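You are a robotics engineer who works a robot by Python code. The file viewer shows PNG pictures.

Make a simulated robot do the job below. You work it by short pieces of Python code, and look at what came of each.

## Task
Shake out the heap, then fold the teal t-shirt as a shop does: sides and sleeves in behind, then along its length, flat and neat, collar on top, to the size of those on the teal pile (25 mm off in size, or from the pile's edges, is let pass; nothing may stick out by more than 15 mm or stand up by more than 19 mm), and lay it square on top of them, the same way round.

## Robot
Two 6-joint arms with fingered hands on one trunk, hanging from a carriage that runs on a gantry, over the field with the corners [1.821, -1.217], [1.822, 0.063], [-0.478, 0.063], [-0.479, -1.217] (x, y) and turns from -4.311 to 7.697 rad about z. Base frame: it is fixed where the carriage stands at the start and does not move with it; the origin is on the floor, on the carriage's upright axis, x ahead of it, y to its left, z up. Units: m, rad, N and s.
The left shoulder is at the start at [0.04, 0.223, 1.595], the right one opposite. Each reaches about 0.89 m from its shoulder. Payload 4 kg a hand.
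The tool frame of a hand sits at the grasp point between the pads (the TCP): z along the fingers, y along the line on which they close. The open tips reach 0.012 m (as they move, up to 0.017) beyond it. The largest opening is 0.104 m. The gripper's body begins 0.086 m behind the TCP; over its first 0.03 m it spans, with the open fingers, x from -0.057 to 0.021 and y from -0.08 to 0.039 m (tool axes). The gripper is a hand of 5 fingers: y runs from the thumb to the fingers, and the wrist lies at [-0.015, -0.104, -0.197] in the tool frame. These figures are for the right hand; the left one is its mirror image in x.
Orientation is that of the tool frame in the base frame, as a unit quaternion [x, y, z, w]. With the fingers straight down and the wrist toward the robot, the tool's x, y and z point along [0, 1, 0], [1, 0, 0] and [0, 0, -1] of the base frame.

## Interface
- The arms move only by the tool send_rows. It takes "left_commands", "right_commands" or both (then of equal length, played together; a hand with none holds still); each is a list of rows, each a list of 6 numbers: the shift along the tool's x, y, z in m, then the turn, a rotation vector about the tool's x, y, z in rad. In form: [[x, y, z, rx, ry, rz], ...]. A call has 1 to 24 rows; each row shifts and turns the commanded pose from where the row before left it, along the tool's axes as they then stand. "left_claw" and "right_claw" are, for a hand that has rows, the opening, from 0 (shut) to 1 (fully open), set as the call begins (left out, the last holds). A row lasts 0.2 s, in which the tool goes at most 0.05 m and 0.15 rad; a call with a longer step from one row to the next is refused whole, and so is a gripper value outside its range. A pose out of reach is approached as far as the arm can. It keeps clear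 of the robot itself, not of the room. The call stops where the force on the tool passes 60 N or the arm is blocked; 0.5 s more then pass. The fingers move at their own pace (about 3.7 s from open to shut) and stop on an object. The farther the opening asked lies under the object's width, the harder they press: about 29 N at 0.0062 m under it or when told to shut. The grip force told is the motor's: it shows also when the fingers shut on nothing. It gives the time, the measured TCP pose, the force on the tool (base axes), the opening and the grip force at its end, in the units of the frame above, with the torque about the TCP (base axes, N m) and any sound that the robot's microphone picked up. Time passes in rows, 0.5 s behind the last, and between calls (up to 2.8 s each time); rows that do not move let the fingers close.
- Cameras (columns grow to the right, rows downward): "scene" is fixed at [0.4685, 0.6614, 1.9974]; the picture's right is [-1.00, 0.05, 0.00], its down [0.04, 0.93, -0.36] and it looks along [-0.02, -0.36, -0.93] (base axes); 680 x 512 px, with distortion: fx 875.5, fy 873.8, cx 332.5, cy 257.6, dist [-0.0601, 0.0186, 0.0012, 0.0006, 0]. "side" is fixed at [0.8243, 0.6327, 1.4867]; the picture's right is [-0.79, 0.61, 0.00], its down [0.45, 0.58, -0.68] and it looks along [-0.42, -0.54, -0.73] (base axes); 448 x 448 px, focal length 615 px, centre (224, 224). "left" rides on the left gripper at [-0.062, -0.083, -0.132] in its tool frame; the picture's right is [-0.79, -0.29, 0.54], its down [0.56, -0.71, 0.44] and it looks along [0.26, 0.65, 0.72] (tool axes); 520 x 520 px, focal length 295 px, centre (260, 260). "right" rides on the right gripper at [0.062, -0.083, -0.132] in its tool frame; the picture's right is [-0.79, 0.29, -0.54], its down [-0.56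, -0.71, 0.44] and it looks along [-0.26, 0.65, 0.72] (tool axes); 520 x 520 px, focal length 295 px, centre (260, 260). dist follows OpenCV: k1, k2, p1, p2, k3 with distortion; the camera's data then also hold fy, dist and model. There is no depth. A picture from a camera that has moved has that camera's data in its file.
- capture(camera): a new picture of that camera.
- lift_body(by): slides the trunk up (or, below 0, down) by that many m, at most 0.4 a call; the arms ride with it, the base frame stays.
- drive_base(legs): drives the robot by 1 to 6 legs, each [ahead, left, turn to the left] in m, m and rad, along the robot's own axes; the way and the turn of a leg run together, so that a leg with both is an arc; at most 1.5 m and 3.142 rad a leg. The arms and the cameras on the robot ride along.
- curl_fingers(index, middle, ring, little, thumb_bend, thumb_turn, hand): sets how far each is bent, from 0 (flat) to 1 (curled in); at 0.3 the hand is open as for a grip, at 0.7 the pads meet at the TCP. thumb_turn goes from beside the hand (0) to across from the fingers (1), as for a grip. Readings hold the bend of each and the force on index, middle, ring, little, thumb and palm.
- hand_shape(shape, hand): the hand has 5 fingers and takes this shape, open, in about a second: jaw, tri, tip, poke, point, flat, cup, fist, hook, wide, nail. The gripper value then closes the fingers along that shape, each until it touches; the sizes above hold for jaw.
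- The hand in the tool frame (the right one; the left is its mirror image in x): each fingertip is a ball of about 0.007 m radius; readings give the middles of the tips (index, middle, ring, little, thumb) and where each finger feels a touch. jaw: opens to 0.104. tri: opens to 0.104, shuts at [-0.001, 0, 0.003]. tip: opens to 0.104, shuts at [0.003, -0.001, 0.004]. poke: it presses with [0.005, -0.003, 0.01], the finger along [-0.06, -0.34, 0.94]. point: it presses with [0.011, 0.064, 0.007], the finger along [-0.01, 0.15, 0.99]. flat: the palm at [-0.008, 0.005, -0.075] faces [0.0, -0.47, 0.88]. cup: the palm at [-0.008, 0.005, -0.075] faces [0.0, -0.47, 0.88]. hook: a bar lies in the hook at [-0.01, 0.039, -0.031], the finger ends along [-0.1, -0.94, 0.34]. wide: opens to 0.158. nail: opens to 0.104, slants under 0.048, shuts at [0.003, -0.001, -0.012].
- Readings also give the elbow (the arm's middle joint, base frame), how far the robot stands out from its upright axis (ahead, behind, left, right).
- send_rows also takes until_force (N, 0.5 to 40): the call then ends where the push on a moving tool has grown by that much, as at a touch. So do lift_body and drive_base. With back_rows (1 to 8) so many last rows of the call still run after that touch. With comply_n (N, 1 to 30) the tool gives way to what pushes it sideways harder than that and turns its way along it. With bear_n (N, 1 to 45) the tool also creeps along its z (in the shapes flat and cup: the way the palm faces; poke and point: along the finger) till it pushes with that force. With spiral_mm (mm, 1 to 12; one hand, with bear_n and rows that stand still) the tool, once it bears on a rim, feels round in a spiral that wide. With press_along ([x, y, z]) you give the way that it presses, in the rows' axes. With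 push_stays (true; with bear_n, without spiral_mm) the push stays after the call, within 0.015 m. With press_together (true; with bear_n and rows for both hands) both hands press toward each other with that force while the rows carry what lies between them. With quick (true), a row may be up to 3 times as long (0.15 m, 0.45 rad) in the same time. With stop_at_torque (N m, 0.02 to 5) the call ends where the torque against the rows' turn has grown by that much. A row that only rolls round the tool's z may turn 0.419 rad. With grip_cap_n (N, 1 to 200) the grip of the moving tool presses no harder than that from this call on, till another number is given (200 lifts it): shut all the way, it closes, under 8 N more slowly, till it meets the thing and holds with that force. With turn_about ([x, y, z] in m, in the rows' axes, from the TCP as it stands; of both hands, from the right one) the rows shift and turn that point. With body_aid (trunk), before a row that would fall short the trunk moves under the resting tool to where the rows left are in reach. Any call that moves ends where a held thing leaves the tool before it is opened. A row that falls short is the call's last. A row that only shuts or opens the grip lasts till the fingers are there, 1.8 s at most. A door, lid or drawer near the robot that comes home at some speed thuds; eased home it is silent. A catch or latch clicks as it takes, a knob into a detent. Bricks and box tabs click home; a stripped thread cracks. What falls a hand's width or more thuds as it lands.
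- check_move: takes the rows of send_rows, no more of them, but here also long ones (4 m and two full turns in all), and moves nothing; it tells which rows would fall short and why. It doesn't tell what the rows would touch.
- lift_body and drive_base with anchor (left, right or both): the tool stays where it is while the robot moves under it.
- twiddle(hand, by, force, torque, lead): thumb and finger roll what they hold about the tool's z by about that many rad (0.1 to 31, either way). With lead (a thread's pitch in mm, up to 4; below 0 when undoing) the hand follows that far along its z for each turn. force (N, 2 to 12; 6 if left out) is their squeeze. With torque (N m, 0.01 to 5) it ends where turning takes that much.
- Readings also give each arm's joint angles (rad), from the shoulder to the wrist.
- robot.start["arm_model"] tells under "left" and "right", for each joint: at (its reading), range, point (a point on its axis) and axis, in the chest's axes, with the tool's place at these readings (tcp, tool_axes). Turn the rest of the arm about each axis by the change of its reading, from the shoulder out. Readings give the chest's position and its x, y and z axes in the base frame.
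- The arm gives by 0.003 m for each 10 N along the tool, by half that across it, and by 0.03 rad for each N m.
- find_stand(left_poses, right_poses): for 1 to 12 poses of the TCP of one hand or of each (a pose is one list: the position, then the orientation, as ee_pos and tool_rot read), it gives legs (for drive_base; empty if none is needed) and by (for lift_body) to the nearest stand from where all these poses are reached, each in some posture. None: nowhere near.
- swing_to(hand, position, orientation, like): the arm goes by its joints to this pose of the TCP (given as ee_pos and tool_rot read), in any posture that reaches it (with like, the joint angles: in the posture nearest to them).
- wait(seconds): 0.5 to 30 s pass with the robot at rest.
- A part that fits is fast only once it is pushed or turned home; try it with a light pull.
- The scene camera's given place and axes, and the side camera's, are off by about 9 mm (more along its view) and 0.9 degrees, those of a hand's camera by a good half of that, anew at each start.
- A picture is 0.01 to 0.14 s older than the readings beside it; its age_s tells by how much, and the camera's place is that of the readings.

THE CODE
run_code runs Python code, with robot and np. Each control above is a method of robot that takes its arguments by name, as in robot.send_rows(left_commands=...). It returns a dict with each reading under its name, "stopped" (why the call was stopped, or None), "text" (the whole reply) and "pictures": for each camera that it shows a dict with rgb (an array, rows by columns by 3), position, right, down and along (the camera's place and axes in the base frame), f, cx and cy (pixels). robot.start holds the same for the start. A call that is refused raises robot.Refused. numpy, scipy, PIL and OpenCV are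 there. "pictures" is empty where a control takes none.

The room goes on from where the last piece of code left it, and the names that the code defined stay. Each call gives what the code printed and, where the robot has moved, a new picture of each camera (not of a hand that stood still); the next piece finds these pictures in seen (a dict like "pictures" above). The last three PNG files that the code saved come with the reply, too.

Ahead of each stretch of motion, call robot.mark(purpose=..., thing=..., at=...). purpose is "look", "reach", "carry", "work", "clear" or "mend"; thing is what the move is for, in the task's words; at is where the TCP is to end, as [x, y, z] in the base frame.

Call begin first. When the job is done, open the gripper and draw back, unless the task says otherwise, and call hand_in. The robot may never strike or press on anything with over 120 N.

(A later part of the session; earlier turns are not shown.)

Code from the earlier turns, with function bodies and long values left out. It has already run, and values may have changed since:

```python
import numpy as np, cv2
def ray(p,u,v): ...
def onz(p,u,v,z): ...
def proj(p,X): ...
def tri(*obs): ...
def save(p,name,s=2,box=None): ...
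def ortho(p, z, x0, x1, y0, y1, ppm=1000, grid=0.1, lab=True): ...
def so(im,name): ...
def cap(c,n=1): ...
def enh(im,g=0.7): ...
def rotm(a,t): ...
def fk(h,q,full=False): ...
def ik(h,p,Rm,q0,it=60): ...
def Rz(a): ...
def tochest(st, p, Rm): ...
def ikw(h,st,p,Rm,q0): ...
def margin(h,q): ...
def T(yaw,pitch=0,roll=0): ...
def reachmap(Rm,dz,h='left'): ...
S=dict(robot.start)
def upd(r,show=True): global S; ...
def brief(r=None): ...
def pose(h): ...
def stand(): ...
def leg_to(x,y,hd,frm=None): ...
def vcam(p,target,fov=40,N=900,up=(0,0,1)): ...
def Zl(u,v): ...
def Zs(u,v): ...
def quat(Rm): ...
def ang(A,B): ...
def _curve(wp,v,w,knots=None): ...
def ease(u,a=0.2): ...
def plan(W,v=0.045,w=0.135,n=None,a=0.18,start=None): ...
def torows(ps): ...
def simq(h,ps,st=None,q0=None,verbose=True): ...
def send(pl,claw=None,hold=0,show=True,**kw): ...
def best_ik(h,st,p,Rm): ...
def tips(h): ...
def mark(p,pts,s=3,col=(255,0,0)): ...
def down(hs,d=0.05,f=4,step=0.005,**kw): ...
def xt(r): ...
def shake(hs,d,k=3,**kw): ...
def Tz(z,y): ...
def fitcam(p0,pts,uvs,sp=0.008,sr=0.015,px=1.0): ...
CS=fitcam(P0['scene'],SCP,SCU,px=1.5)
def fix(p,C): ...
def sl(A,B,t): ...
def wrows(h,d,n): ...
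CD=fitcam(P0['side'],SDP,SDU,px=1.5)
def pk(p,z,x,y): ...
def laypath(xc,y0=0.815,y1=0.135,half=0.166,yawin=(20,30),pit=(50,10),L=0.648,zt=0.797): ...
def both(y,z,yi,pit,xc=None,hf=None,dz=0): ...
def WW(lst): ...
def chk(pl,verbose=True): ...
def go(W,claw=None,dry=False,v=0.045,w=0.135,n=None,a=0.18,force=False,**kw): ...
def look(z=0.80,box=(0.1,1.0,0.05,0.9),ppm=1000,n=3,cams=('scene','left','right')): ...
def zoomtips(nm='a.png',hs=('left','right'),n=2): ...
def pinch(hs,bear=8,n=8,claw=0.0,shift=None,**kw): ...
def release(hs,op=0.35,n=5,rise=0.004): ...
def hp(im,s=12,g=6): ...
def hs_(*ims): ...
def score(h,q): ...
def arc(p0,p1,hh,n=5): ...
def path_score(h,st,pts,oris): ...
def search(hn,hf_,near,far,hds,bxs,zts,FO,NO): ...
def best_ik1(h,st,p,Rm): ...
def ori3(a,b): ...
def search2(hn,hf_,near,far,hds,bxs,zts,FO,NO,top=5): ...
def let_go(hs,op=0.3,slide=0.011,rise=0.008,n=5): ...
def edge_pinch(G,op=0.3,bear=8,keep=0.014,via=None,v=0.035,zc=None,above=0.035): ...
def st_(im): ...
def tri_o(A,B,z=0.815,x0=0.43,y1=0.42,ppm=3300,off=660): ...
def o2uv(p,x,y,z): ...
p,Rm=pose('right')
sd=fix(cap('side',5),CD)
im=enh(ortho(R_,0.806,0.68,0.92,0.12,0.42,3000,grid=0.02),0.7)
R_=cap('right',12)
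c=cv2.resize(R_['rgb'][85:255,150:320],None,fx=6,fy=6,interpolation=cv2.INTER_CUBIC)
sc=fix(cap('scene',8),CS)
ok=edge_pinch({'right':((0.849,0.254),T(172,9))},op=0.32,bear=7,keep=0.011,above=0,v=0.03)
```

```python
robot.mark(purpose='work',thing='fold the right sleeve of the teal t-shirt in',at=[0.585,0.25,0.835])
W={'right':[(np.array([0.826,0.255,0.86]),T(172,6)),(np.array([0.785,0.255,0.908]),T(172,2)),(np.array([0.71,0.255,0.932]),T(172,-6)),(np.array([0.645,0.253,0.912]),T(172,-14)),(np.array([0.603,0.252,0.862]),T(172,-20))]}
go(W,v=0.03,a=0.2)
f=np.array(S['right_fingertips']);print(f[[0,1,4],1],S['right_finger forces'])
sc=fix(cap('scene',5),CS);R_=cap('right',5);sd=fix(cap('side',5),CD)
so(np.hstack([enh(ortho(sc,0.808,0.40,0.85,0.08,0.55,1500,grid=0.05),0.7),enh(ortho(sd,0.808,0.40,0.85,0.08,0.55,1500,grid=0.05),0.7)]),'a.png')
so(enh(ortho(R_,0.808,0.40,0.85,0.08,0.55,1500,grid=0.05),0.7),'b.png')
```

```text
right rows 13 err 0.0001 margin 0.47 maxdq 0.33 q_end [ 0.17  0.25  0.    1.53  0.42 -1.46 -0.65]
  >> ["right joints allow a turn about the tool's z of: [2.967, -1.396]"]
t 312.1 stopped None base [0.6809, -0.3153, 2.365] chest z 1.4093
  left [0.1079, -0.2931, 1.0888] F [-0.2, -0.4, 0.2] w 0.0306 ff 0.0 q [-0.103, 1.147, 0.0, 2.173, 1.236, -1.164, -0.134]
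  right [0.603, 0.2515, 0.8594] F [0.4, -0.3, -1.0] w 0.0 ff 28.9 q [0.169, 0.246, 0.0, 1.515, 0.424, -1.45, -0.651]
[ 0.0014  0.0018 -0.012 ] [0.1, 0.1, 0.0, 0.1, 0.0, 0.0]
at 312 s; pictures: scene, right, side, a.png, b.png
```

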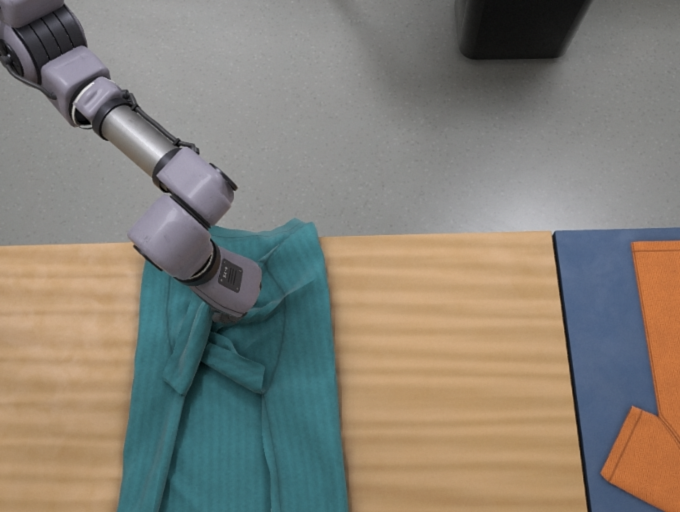

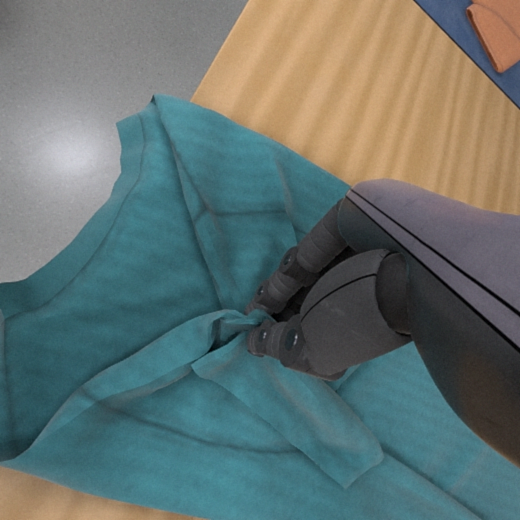

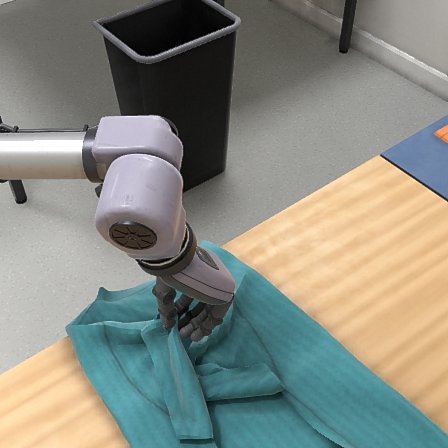

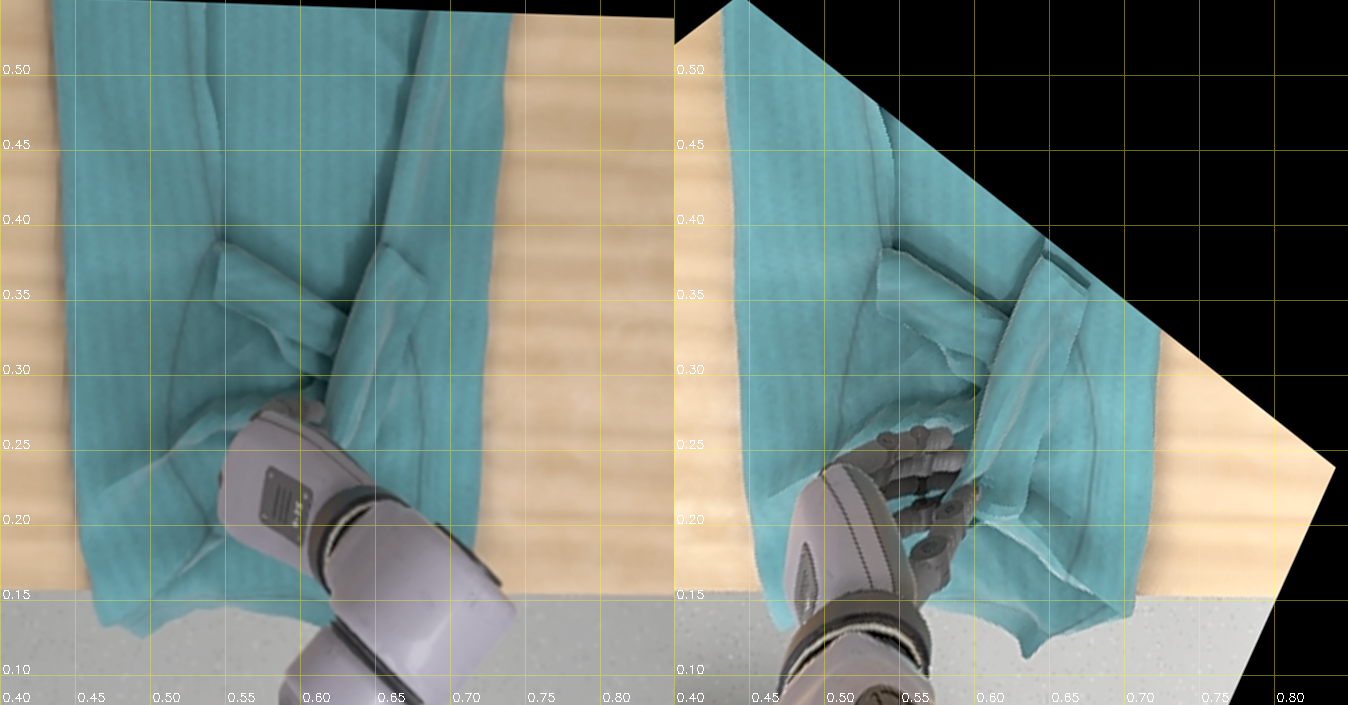

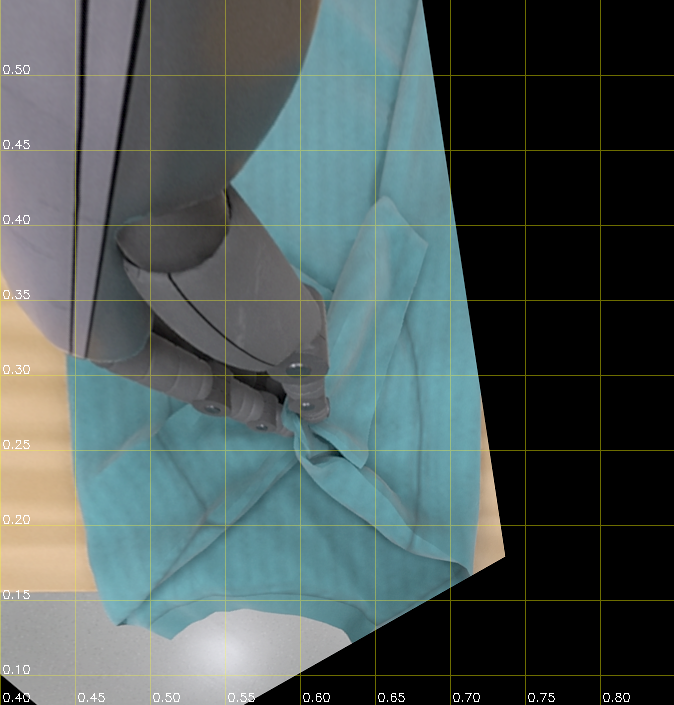

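```python
go({'right':[(np.array([0.588,0.252,0.848]),T(172,-23)),(np.array([0.577,0.253,0.833]),T(172,-25))]},v=0.015,a=0.2)
sc=fix(cap('scene',5),CS);R_=cap('right',5);sd=fix(cap('side',5),CD)
so(np.hstack([enh(ortho(sc,0.808,0.40,0.85,0.08,0.55,1500,grid=0.05),0.7),enh(ortho(sd,0.808,0.40,0.85,0.08,0.55,1500,grid=0.05),0.7)]),'a.png')
```

```text
right rows 3 err 0.0000 margin 0.55 maxdq 0.09 q_end [ 0.29  0.14  0.    1.29  0.27 -1.42 -0.69]
  >> ["right joints allow a turn about the tool's z of: [2.269, -0.873]"]
t 313.4 stopped None base [0.6809, -0.3153, 2.365] chest z 1.4093
  left [0.1078, -0.2931, 1.0888] F [-0.4, -0.1, 0.5] w 0.0306 ff 0.0 q [-0.103, 1.147, 0.0, 2.173, 1.234, -1.164, -0.134]
  right [0.5773, 0.2535, 0.8336] F [0.2, -0.2, 0.0] w 0.0 ff 29.1 q [0.284, 0.143, 0.0, 1.295, 0.265, -1.419, -0.684]
at 314 s; pictures: scene, right, side, a.png
```

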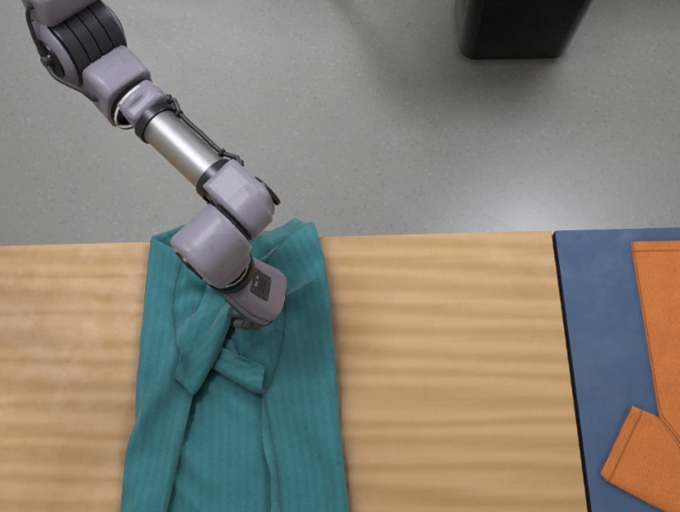

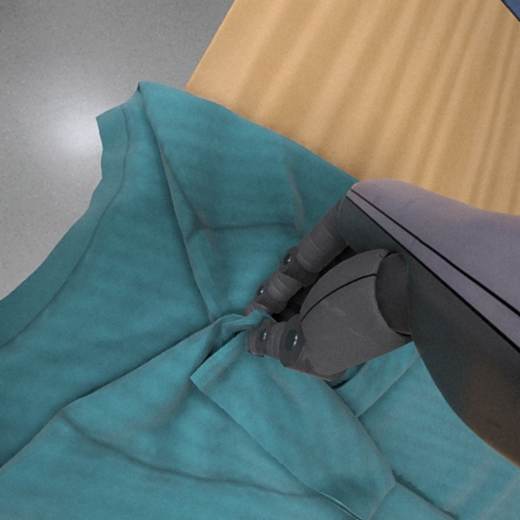

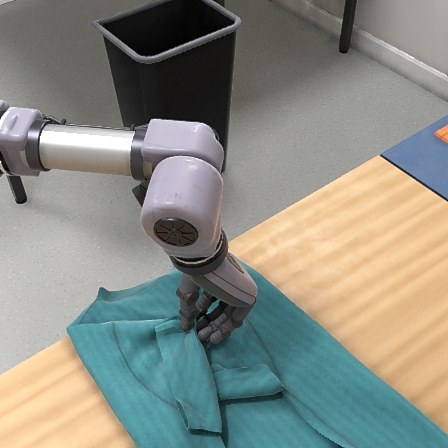

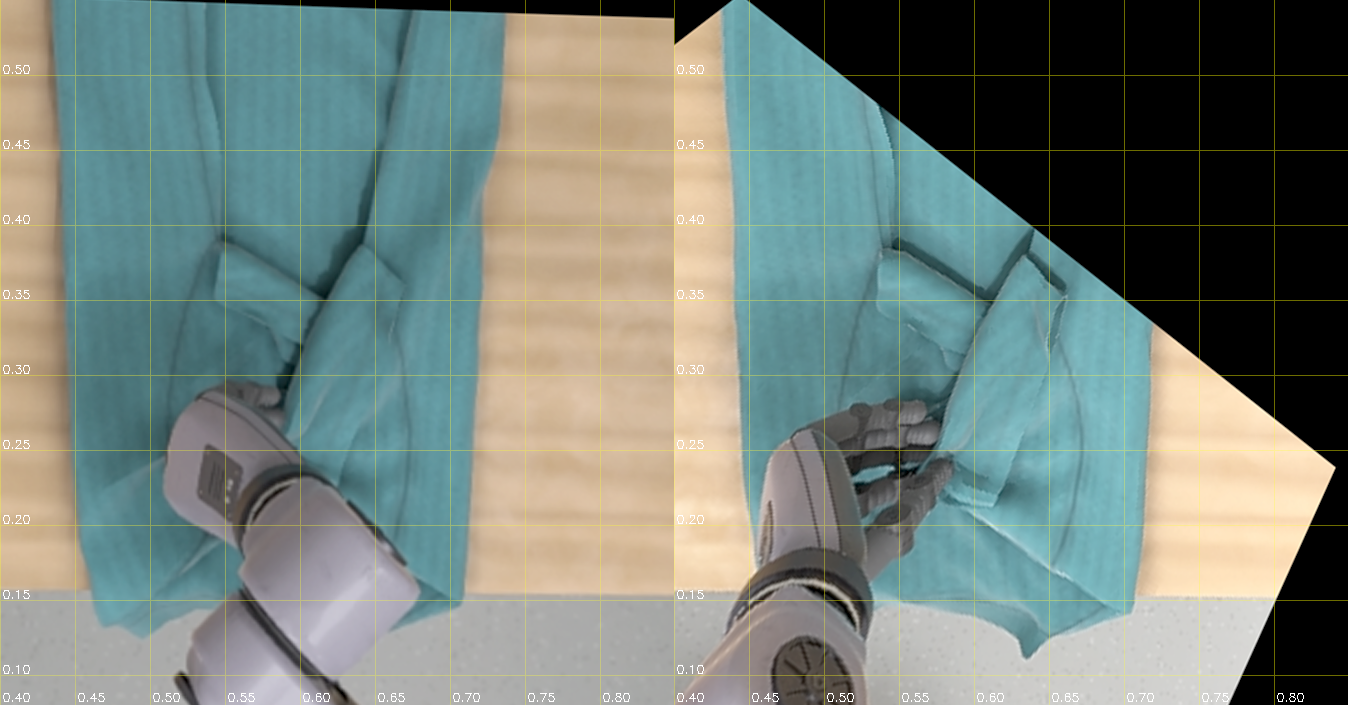

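```python
robot.mark(purpose='clear',thing='right sleeve of the teal t-shirt',at=[0.60,0.25,0.92])
upd(robot.send_rows(right_commands=wrows('right',np.array([-0.006,0,0.007]),3)+wrows('right',np.array([-0.026,0,0.002]),3),right_claw=0.3),False)
p,Rm=pose('right')
go({'right':[(p+[-0.012,0.0,0.035],Rm),(np.array([0.57,0.25,0.92]),T(172,-12)),(np.array([0.64,0.25,0.925]),T(172,0))]},v=0.035,a=0.25)
sc=fix(cap('scene',6),CS);R_=cap('right',6);sd=fix(cap('side',6),CD)
so(np.hstack([st_(ortho(sd,0.815,0.42,0.76,0.10,0.46,2000,grid=0.05)),st_(ortho(R_,0.815,0.42,0.76,0.10,0.46,2000,grid=0.05))]),'a.png')
c=cv2.resize(R_['rgb'][200:520,60:400],None,fx=3,fy=3,interpolation=cv2.INTER_CUBIC);so(enh(c,0.75),'b.png')
```

```text
right rows 7 err 0.0002 margin 0.46 maxdq 0.22 q_end [-0.15  0.65  0.    1.89  0.94 -1.1  -0.51]
  >> ["right joints allow a turn about the tool's z of: [2.793, -1.222]"]
t 317.1 stopped None base [0.6809, -0.3153, 2.365] chest z 1.4093
  left [0.1077, -0.2932, 1.0887] F [-0.3, -0.2, 0.2] w 0.0306 ff 0.2 q [-0.103, 1.148, 0.0, 2.173, 1.236, -1.164, -0.134]
  right [0.6389, 0.2501, 0.9251] F [0.3, -0.1, -1.0] w 0.0334 ff 0.0 q [-0.147, 0.642, 0.0, 1.885, 0.937, -1.1, -0.504]
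at 317 s; pictures: scene, right, side, a.png, b.png
```

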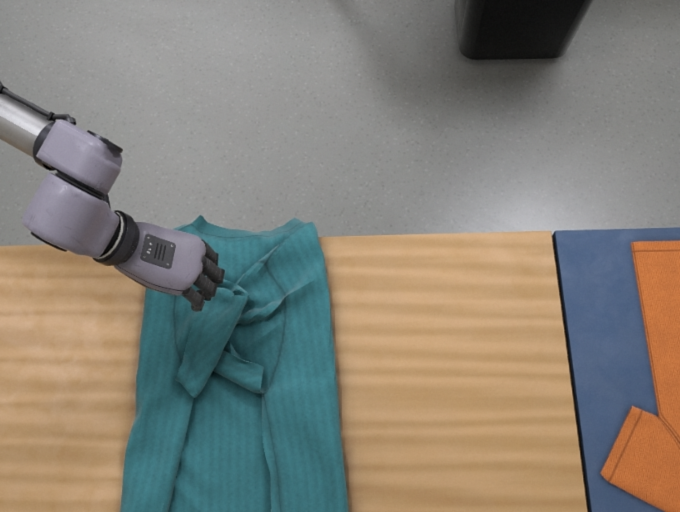

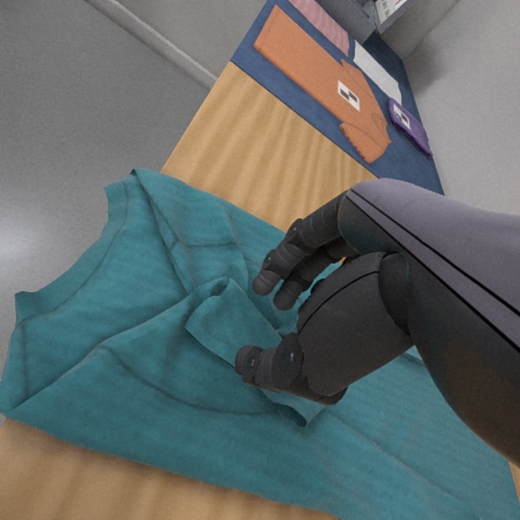

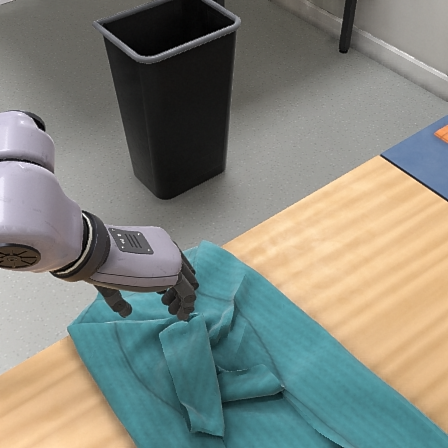

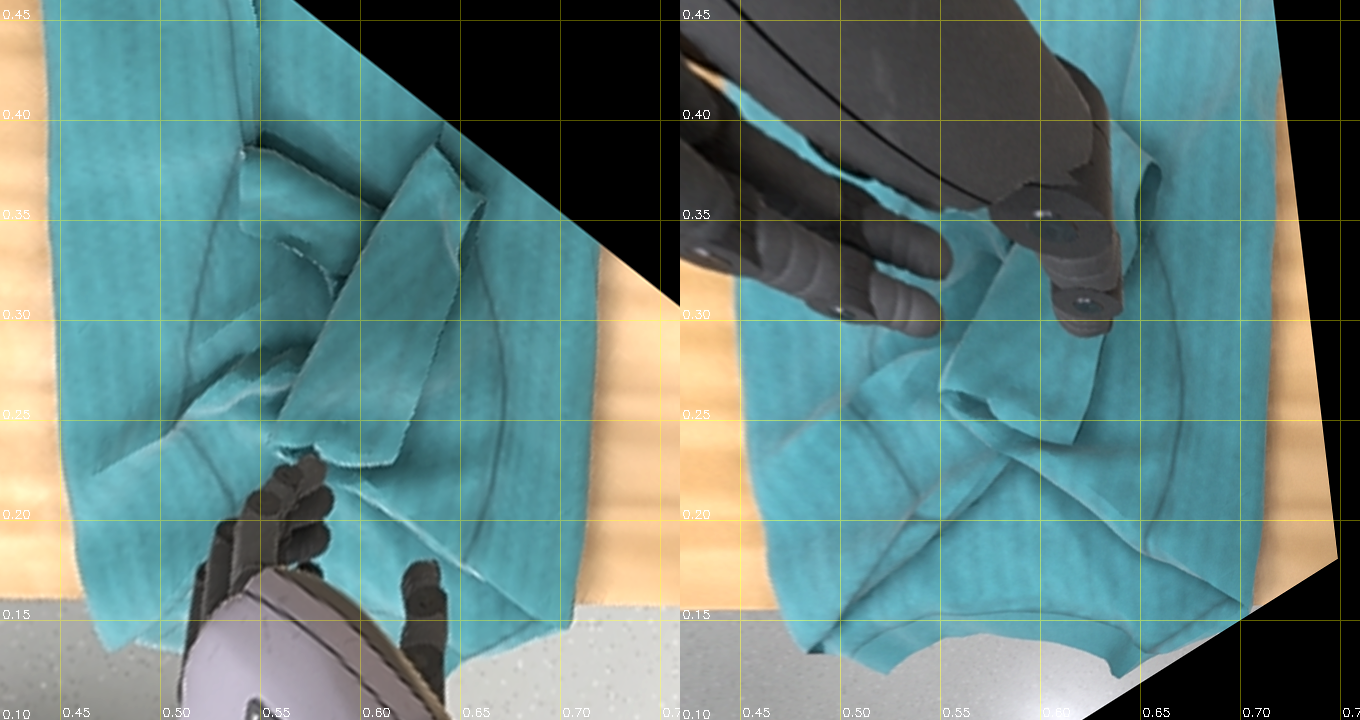

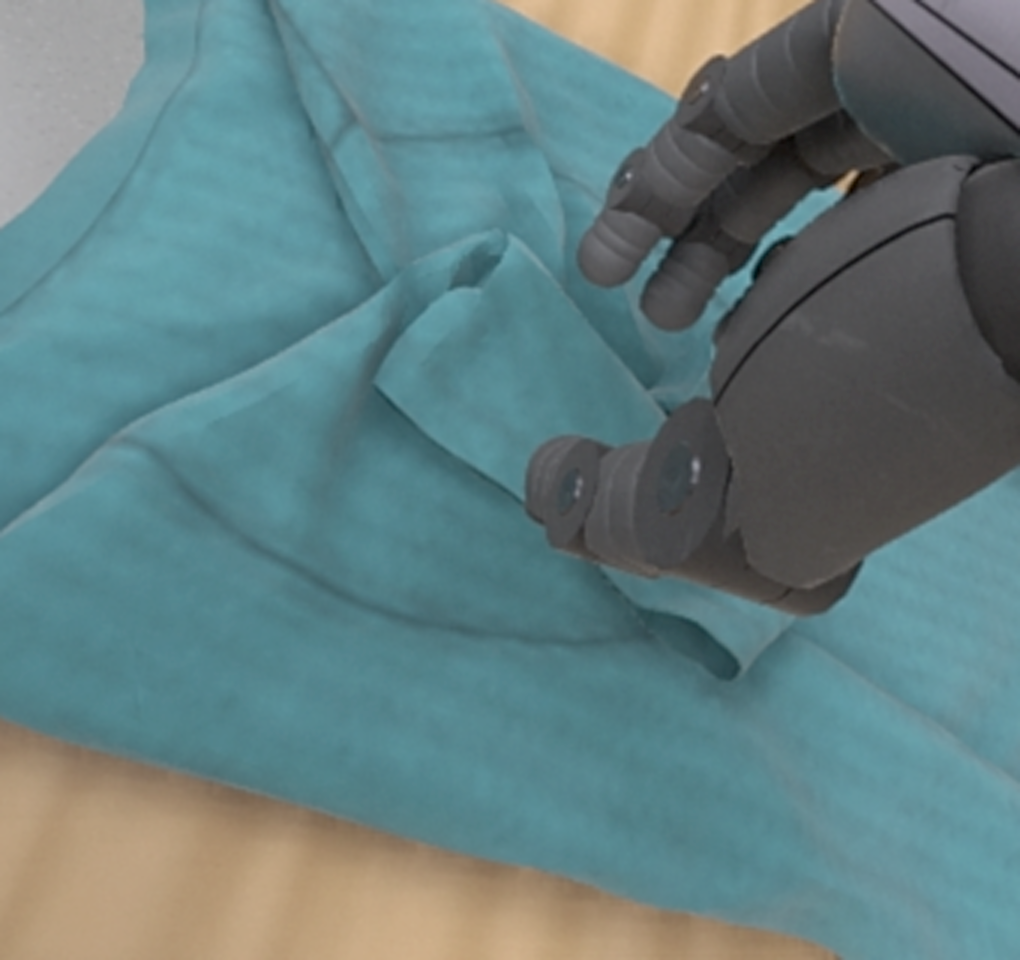

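```python
def T3(obs,z=0.815,x0=0.42,y1=0.46,ppm=2000):
    return tri(*[(c,*o2uv(c,x0+u/ppm,y1-v/ppm,z)) for c,u,v in obs])
so(st_(ortho(sc,0.815,0.42,0.76,0.10,0.46,2000,grid=0.05)),'a.png')
for nm,A,B in [('band corner',(395,464),(1074-680,444)),('fold corner',(267,440),(940-680,392)),('cuff bottom',(486,202),(1160-680,165)),('shoulder R',(572,628),(1250-680,606)),('neck R',(447,672),(1120-680,678)),('seam ridge',(180,428),(848-680,402)),('seam R top',(465,562),(1146-680,552))]:
    print(nm,T3([(sd,*A),(R_,*B)]))
```

```text
band corner (array([0.6213, 0.2351, 0.8267]), [0.0003, 0.0003])
fold corner (array([0.5649, 0.2551, 0.8398]), [0.0015, 0.0015])
cuff bottom (array([0.6649, 0.3649, 0.8299]), [0.0016, 0.0016])
shoulder R (array([0.7072, 0.158 , 0.8312]), [0.0017, 0.0017])
neck R (array([0.6405, 0.1202, 0.8105]), [0.0018, 0.0018])
seam ridge (array([0.5166, 0.2542, 0.8295]), [0.0001, 0.0001])
seam R top (array([0.6545, 0.1838, 0.8221]), [0.0002, 0.0002])
at 317 s; pictures: a.png
```

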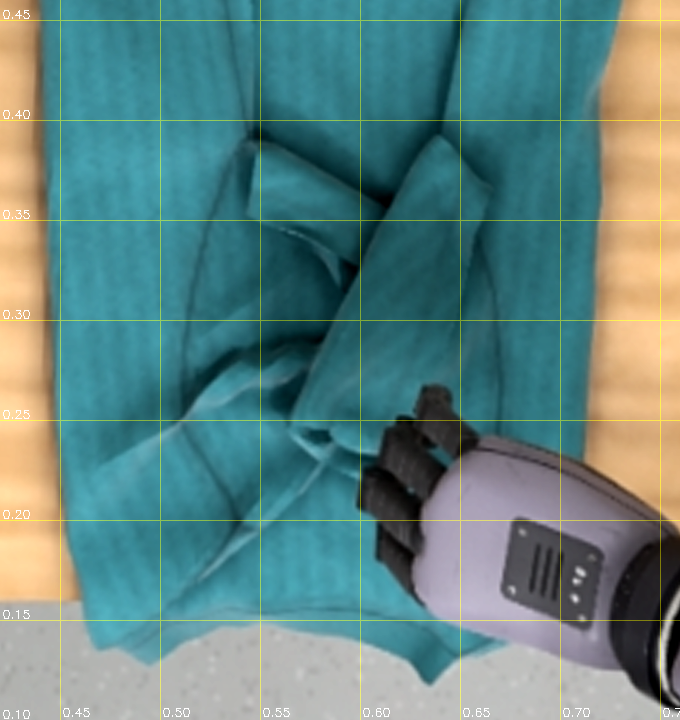

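```python
st=stand();q0=np.array(S['right_joint angles'])
def flatpose(tip,yaw,pit,h='right'):
    Rm=T(yaw,pit);return np.array(tip)-Rm@np.array([-0.02 if h=='right' else 0.02,0.106,-0.019]),Rm
for dz in (0,-0.08,-0.15):
  for yaw in (140,150,160,170,180):
    out=[]
    for z in (0.88,0.815):
        p,Rm=flatpose([0.52,0.29,z],yaw,24)
        q,e=ikw('right',(st[0],st[1],st[2],st[3]+dz),p,Rm,q0)
        out.append((round(e,4),round(score('right',q),2)))
    print(dz,yaw,out,q.round(2))
```

```text
0 140 [(np.float64(0.0), np.float64(0.29)), (np.float64(0.0001), np.float64(0.29))] [-0.17  0.14  0.    1.36  0.78 -0.16 -0.68]
0 150 [(np.float64(0.0001), np.float64(0.45)), (np.float64(0.0001), np.float64(0.44))] [-0.14  0.29  0.    1.34  1.35 -0.33 -1.18]
0 160 [(np.float64(0.0001), np.float64(0.59)), (np.float64(0.0), np.float64(0.54))] [-0.06  0.39  0.    1.22  1.65 -0.53 -1.48]
0 170 [(np.float64(0.0001), np.float64(0.67)), (np.float64(0.0001), np.float64(0.6))] [ 0.06  0.45  0.    1.01  1.78 -0.76 -1.69]
0 180 [(np.float64(0.0), np.float64(0.7)), (np.float64(0.0001), np.float64(0.3))] [ 0.29  0.47  0.    0.65  1.79 -1.03 -1.92]
-0.08 140 [(np.float64(0.0), np.float64(0.32)), (np.float64(0.0), np.float64(0.29))] [-0.27  0.14  0.    1.65  0.33 -0.32 -0.21]
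-0.08 150 [(np.float64(0.0002), np.float64(0.5)), (np.float64(0.0), np.float64(0.45))] [-0.26  0.3   0.    1.67  0.82 -0.4  -0.6 ]
-0.08 160 [(np.float64(0.0), np.float64(0.67)), (np.float64(0.0), np.float64(0.6))] [-0.21  0.45  0.    1.61  1.26 -0.5  -0.96]
-0.08 170 [(np.float64(0.0), np.float64(0.79)), (np.float64(0.0), np.float64(0.69))] [-0.12  0.54  0.    1.47  1.57 -0.68 -1.25]
-0.08 180 [(np.float64(0.0), np.float64(0.84)), (np.float64(0.0002), np.float64(0.73))] [ 0.01  0.58  0.    1.28  1.7  -0.91 -1.47]
-0.15 140 [(np.float64(0.0), np.float64(0.38)), (np.float64(0.0), np.float64(0.33))] [-0.32  0.18  0.    1.88  0.21 -0.5  -0.05]
-0.15 150 [(np.float64(0.0), np.float64(0.44)), (np.float64(0.0001), np.float64(0.51))] [-0.32  0.36  0.    1.89  0.6  -0.5  -0.3 ]
-0.15 160 [(np.float64(0.0001), np.float64(0.49)), (np.float64(0.0), np.float64(0.67))] [-0.29  0.53  0.    1.85  1.03 -0.53 -0.6 ]
-0.15 170 [(np.float64(0.0), np.float64(0.58)), (np.float64(0.0), np.float64(0.77))] [-0.22  0.66  0.    1.74  1.43 -0.63 -0.94]
-0.15 180 [(np.float64(0.0), np.float64(0.74)), (np.float64(0.0), np.float64(0.85))] [-0.1   0.7   0.    1.57  1.67 -0.84 -1.21]
at 317 s; pictures: none, as the robot has not moved
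```

```python
p,Rm=flatpose([0.515,0.288,0.865],176,24)
robot.mark(purpose='work',thing='press the folded-in sleeves of the teal t-shirt flat',at=[float(p[0]),float(p[1]),float(p[2]-0.05)])
upd(robot.hand_shape(shape='flat',hand='right'),False)
print(np.array(S['right_fingertips']))
go({'right':[(p,Rm)]},v=0.04,a=0.25)
print(tips('right'))
```

```text
[[ 0.0153  0.0929 -0.0197]
 [-0.0097  0.0998 -0.013 ]
 [-0.0348  0.0938 -0.0206]
 [-0.0579  0.068  -0.0297]
 [ 0.0445  0.0537 -0.046 ]]
right rows 4 err 0.0000 margin 0.63 maxdq 0.39 q_end [ 0.02  0.52  0.    1.22  1.69 -0.84 -1.51]
  >> ["right joints allow a turn about the tool's z of: [0.698, -1.92]"]
t 319.4 stopped None base [0.6809, -0.3153, 2.365] chest z 1.4093
  left [0.1079, -0.2931, 1.0888] F [-0.1, 0.0, 0.3] w 0.0306 ff 0.2 q [-0.103, 1.147, 0.0, 2.173, 1.234, -1.164, -0.134]
  right [0.6025, 0.262, 0.805] F [1.0, -0.2, -1.3] w 0.0 ff 0.1 q [0.014, 0.517, 0.0, 1.218, 1.688, -0.834, -1.51]
[[0.5257 0.2525 0.8618]
 [0.5146 0.2782 0.8664]
 [0.5255 0.3031 0.8658]
 [0.5542 0.3242 0.8643]
 [0.5679 0.2247 0.8707]]
at 319 s; pictures: scene, right, side
```

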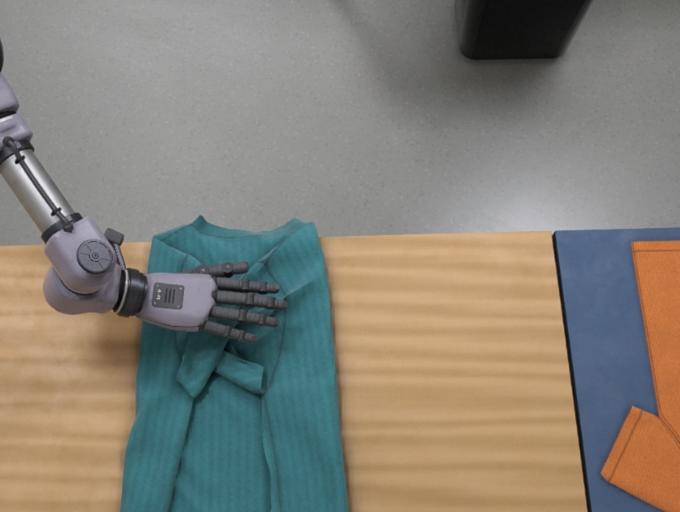

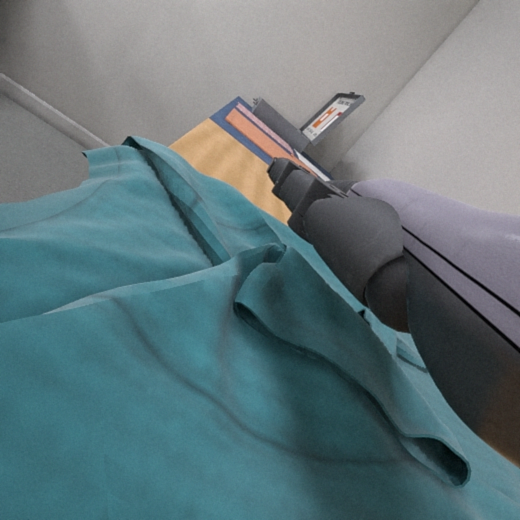

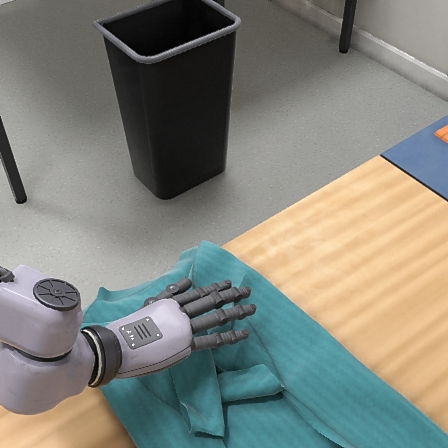

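```python
pre=cap('right',6);p_pre=pose('right')[0].copy()
down(['right'],d=0.056,f=10,step=0.005)
print(tips('right'),S['right_finger forces'])
p=pose('right')[0]
upd(robot.send_rows(right_commands=[[0.]*6]*2+wrows('right',p_pre-p,3)))
post=cap('right',6)
so(np.hstack([cv2.resize(enh(x['rgb'][100:520,60:500],0.75),None,fx=1.6,fy=1.6,interpolation=cv2.INTER_CUBIC) for x in (pre,post)]),'a.png')
```

```text
t 322.3 stopped None base [0.6809, -0.3153, 2.365] chest z 1.4093
  left [0.1078, -0.293, 1.0887] F [-0.2, 0.0, 0.2] w 0.0306 ff 0.0 q [-0.103, 1.147, 0.0, 2.173, 1.234, -1.164, -0.134]
  right [0.6024, 0.2623, 0.7498] F [1.1, -0.2, 1.7] w 0.0 ff 0.1 q [0.202, 0.449, 0.0, 0.782, 1.808, -0.922, -1.854]
[[0.5245 0.2528 0.8103]
 [0.5148 0.2782 0.8118]
 [0.527  0.3028 0.8112]
 [0.5549 0.3245 0.8115]
 [0.5682 0.2248 0.8156]] [0.1, 0.0, 0.0, 0.0, 0.0, 0.1]
t 323.9 stopped None base [0.6809, -0.3153, 2.365] chest z 1.4092
  left [0.1076, -0.2933, 1.0889] F [-0.4, 0.0, 0.3] w 0.0306 ff 0.0 q [-0.103, 1.148, 0.0, 2.173, 1.236, -1.164, -0.134]
  right [0.6024, 0.2609, 0.8042] F [1.0, -0.1, -1.3] w 0.0 ff 0.0 q [0.012, 0.513, 0.0, 1.222, 1.682, -0.833, -1.506]
at 324 s; pictures: scene, side, a.png
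```

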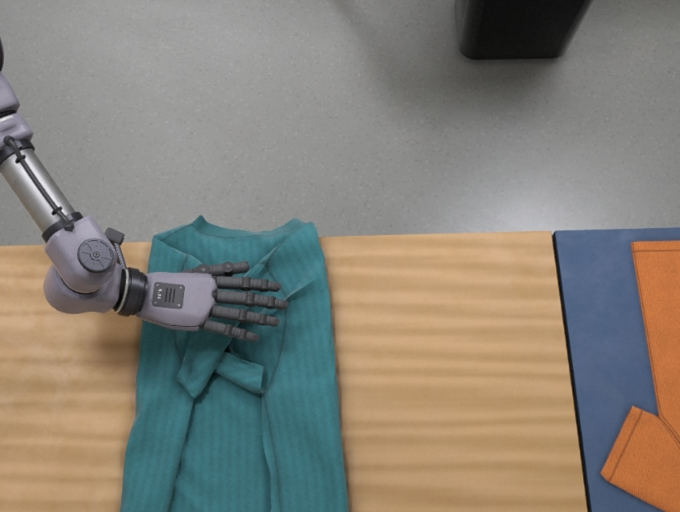

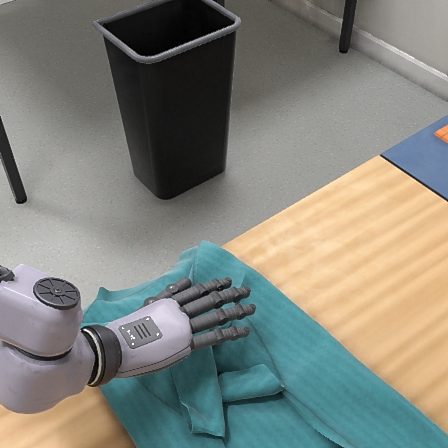

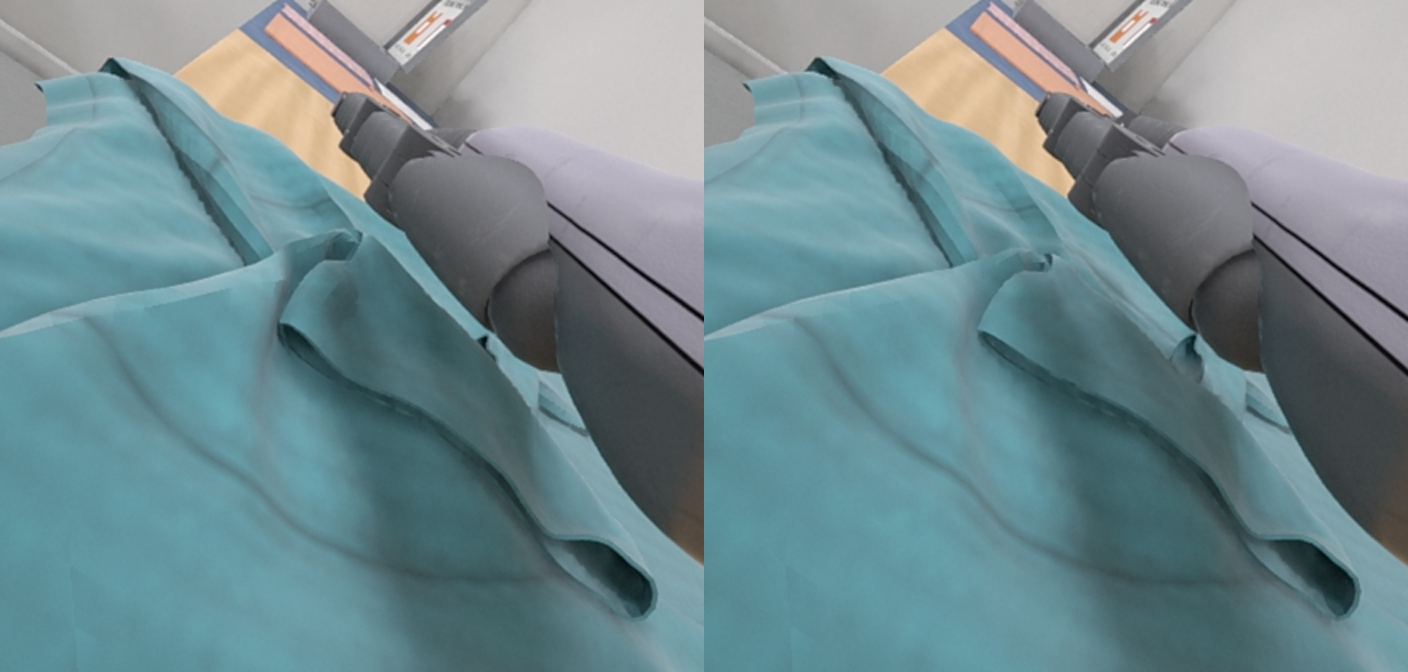

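```python
robot.mark(purpose='reach',thing='right hem corner of the teal t-shirt',at=[0.77,0.75,0.813])
go({'right':[(np.array([0.66,0.26,0.95]),T(174,12)),(np.array([0.72,0.24,1.08]),T(172,5))]},v=0.045,a=0.25,show=False)
upd(robot.hand_shape(shape='jaw',hand='right'),False)
sc=fix(cap('scene',6),CS)
so(st_(ortho(sc,0.812,0.40,0.80,0.10,0.55,2000,grid=0.05)),'c.png')
upd(robot.drive_base(legs=[leg_to(0.56,0.052,np.radians(124))]),False)
upd(robot.lift_body(by=1.32-S['chest position'][2]))
P=look(z=0.806,box=(0.35,0.95,0.3,0.9),ppm=1400,n=3,cams=('right','left'))
```

```text
right rows 9 err 0.1147 margin 0.28 maxdq 0.51 q_end [-0.4   1.35  0.    2.23  1.45 -0.66 -0.26]
CHECK: right hand would fall short: row 7, 8, 9 (row 7: the arm can't take that pose from this posture; short by 0.044 m and 0.035 rad; the last pose is in reach with the trunk moved by 0.1 m; with body_aid the robot looks for a place from which the rows are in reach)
right fingertips at the last pose, as now bent (base frame): [[0.626, 0.238, 1.112], [0.62, 0.265, 1.109], [0.632, 0.288, 1.112], [0.658, 0.309, 1.123], [0.664, 0.208, 1.131]]
Traceback (most recent call last):
  File "code124", line 2, in <module>
    go({'right':[(np.array([0.66,0.26,0.95]),T(174,12)),(np.array([0.72,0.24,1.08]),T(172,5))]},v=0.045,a=0.25,show=False)
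    ~~^^^^^^^^^^^^^^^^^^^^^^^^^^^^^^^^^^^^^^^^^^^^^^^^^^^^^^^^^^^^^^^^^^^^^^^^^^^^^^^^^^^^^^^^^^^^^^^^^^^^^^^^^^^^^^^^^^^^
  File "code49", line 14, in go
    if bad and not force: raise RuntimeError('out of reach')
                          ^^^^^^^^^^^^^^^^^^^^^^^^^^^^^^^^^^
RuntimeError: out of reach
at 324 s; pictures: scene, side
```

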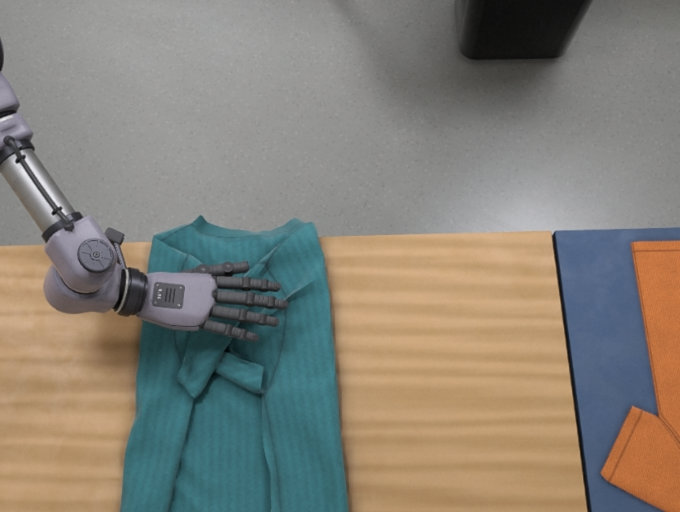

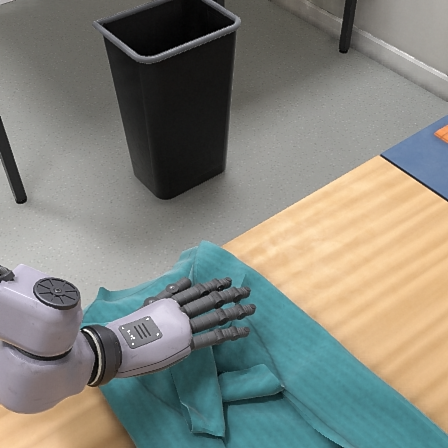

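```python
go({'right':[(np.array([0.63,0.30,0.93]),T(177,14)),(np.array([0.65,0.36,1.06]),T(178,6))]},v=0.045,a=0.25,show=False)
upd(robot.hand_shape(shape='jaw',hand='right'),False)
sc=fix(cap('scene',6),CS)
so(st_(ortho(sc,0.812,0.40,0.80,0.10,0.55,2000,grid=0.05)),'c.png')
upd(robot.drive_base(legs=[leg_to(0.56,0.052,np.radians(124))]),False)
upd(robot.lift_body(by=1.32-S['chest position'][2]))
P=look(z=0.806,box=(0.35,0.95,0.3,0.9),ppm=1400,n=3,cams=('right','left'))
```

```text
right rows 8 err 0.0001 margin 0.78 maxdq 0.20 q_end [ 0.13  0.99  0.    1.71  1.46 -1.16 -0.67]
t 331.1 stopped None base [0.5594, 0.0505, 2.163] chest z 1.3202
  left [0.0055, 0.1881, 1.0] F [-0.1, -0.4, 0.7] w 0.0306 ff 0.0 q [-0.103, 1.148, 0.0, 2.175, 1.236, -1.164, -0.134]
  right [0.6685, 0.7191, 0.9712] F [0.2, -0.5, -1.6] w 0.099 ff 0.1 q [0.12, 0.997, 0.0, 1.709, 1.47, -1.154, -0.677]
at 331 s; pictures: scene, right, left, side, c.png, a.png, b.png
```

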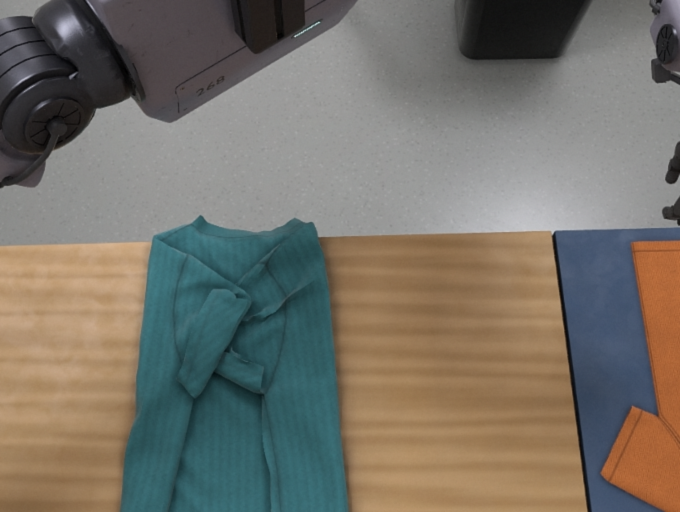

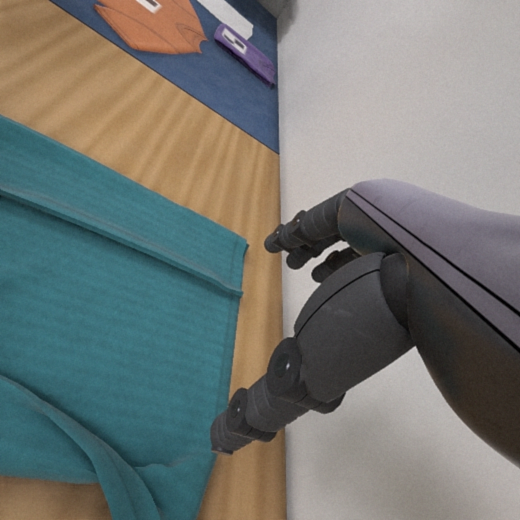

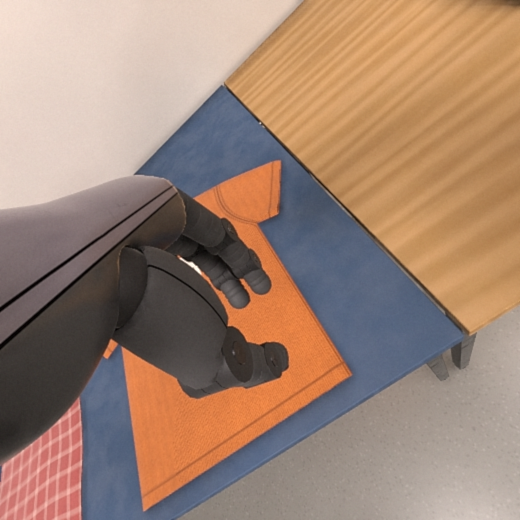

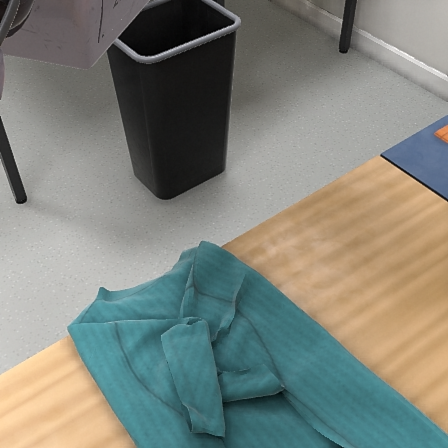

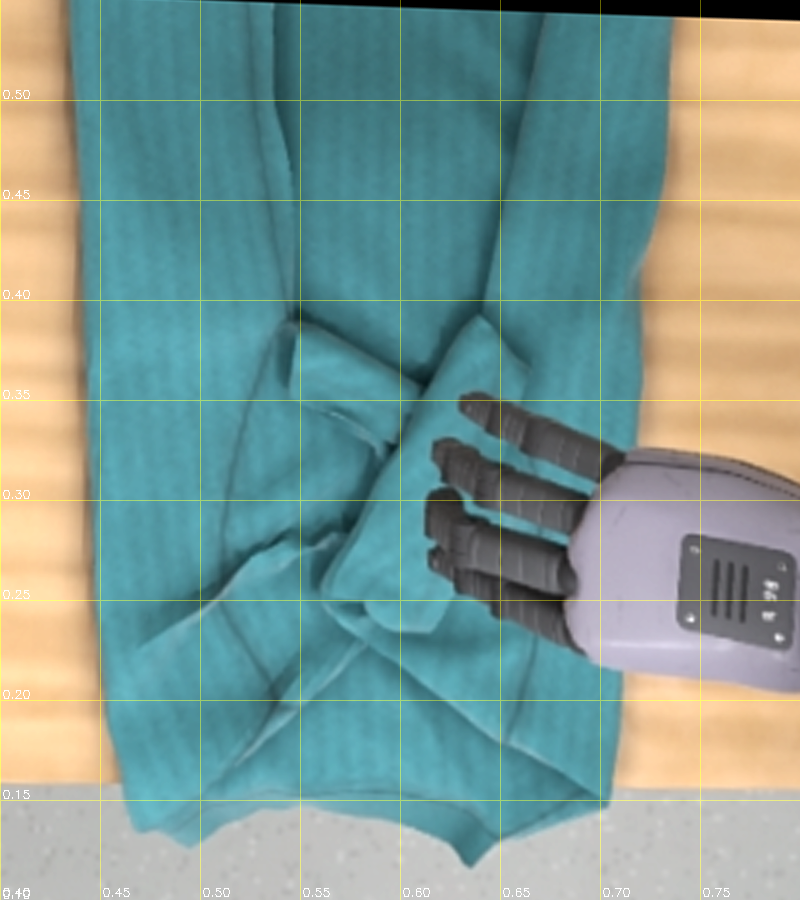

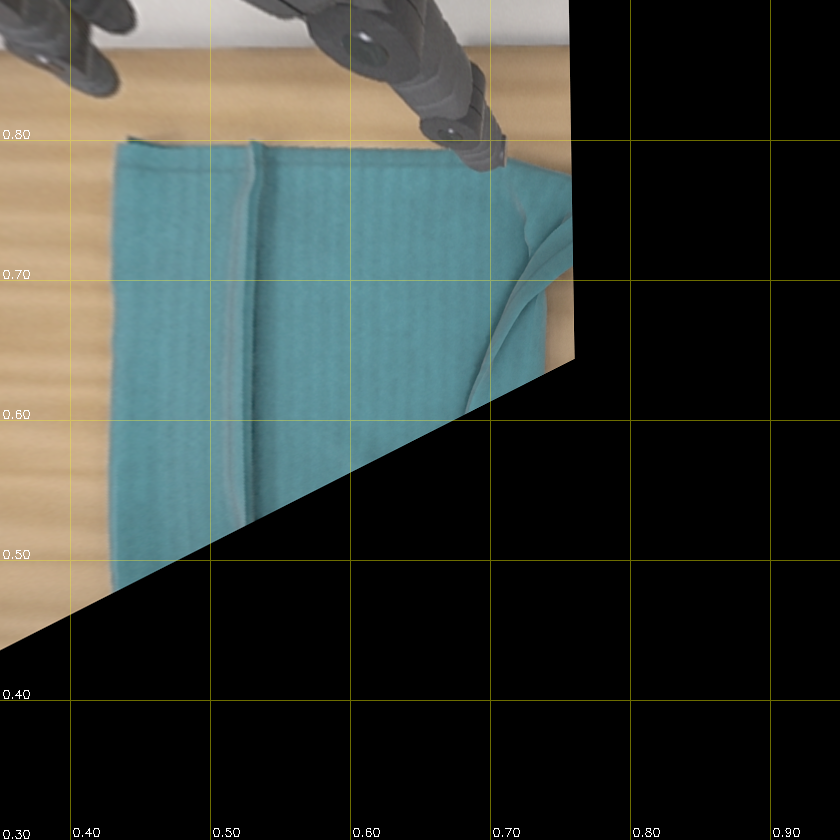

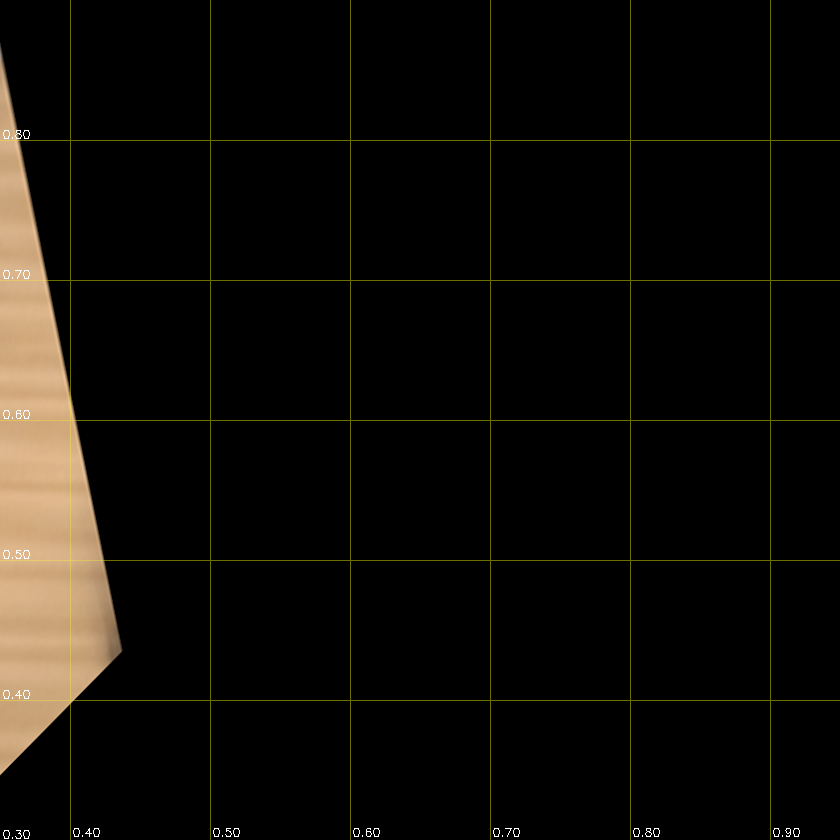

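```python
go({'right':[(np.array([0.74,0.72,0.93]),T(164,5)),(np.array([0.795,0.72,0.875]),T(160,5))]},claw={'right':0.32},v=0.04,a=0.25,hold=3)
R_=cap('right',8)
im=enh(ortho(R_,0.806,0.62,0.88,0.58,0.84,3300,grid=0.02),0.7)
for t in tips('right'):
    cv2.circle(im,(int((t[0]-0.62)*3300),int((0.84-t[1])*3300)),23,(255,0,0),2)
so(im,'a.png')
```

```text
right rows 5 err 0.0001 margin 0.80 maxdq 0.10 q_end [-0.11  1.11  0.    1.42  1.75 -0.92 -1.03]
  >> ["right joints allow a turn about the tool's z of: [0.349, -1.396]"]
t 333.1 stopped None base [0.5594, 0.0505, 2.163] chest z 1.3201
  left [0.0056, 0.1878, 0.9996] F [-0.2, -0.7, 0.2] w 0.0306 ff 0.1 q [-0.103, 1.147, 0.0, 2.175, 1.234, -1.164, -0.134]
  right [0.7951, 0.7192, 0.874] F [0.0, 0.0, -0.8] w 0.0328 ff 0.0 q [-0.103, 1.107, 0.0, 1.412, 1.754, -0.934, -1.04]
at 333 s; pictures: scene, right, side, a.png
```

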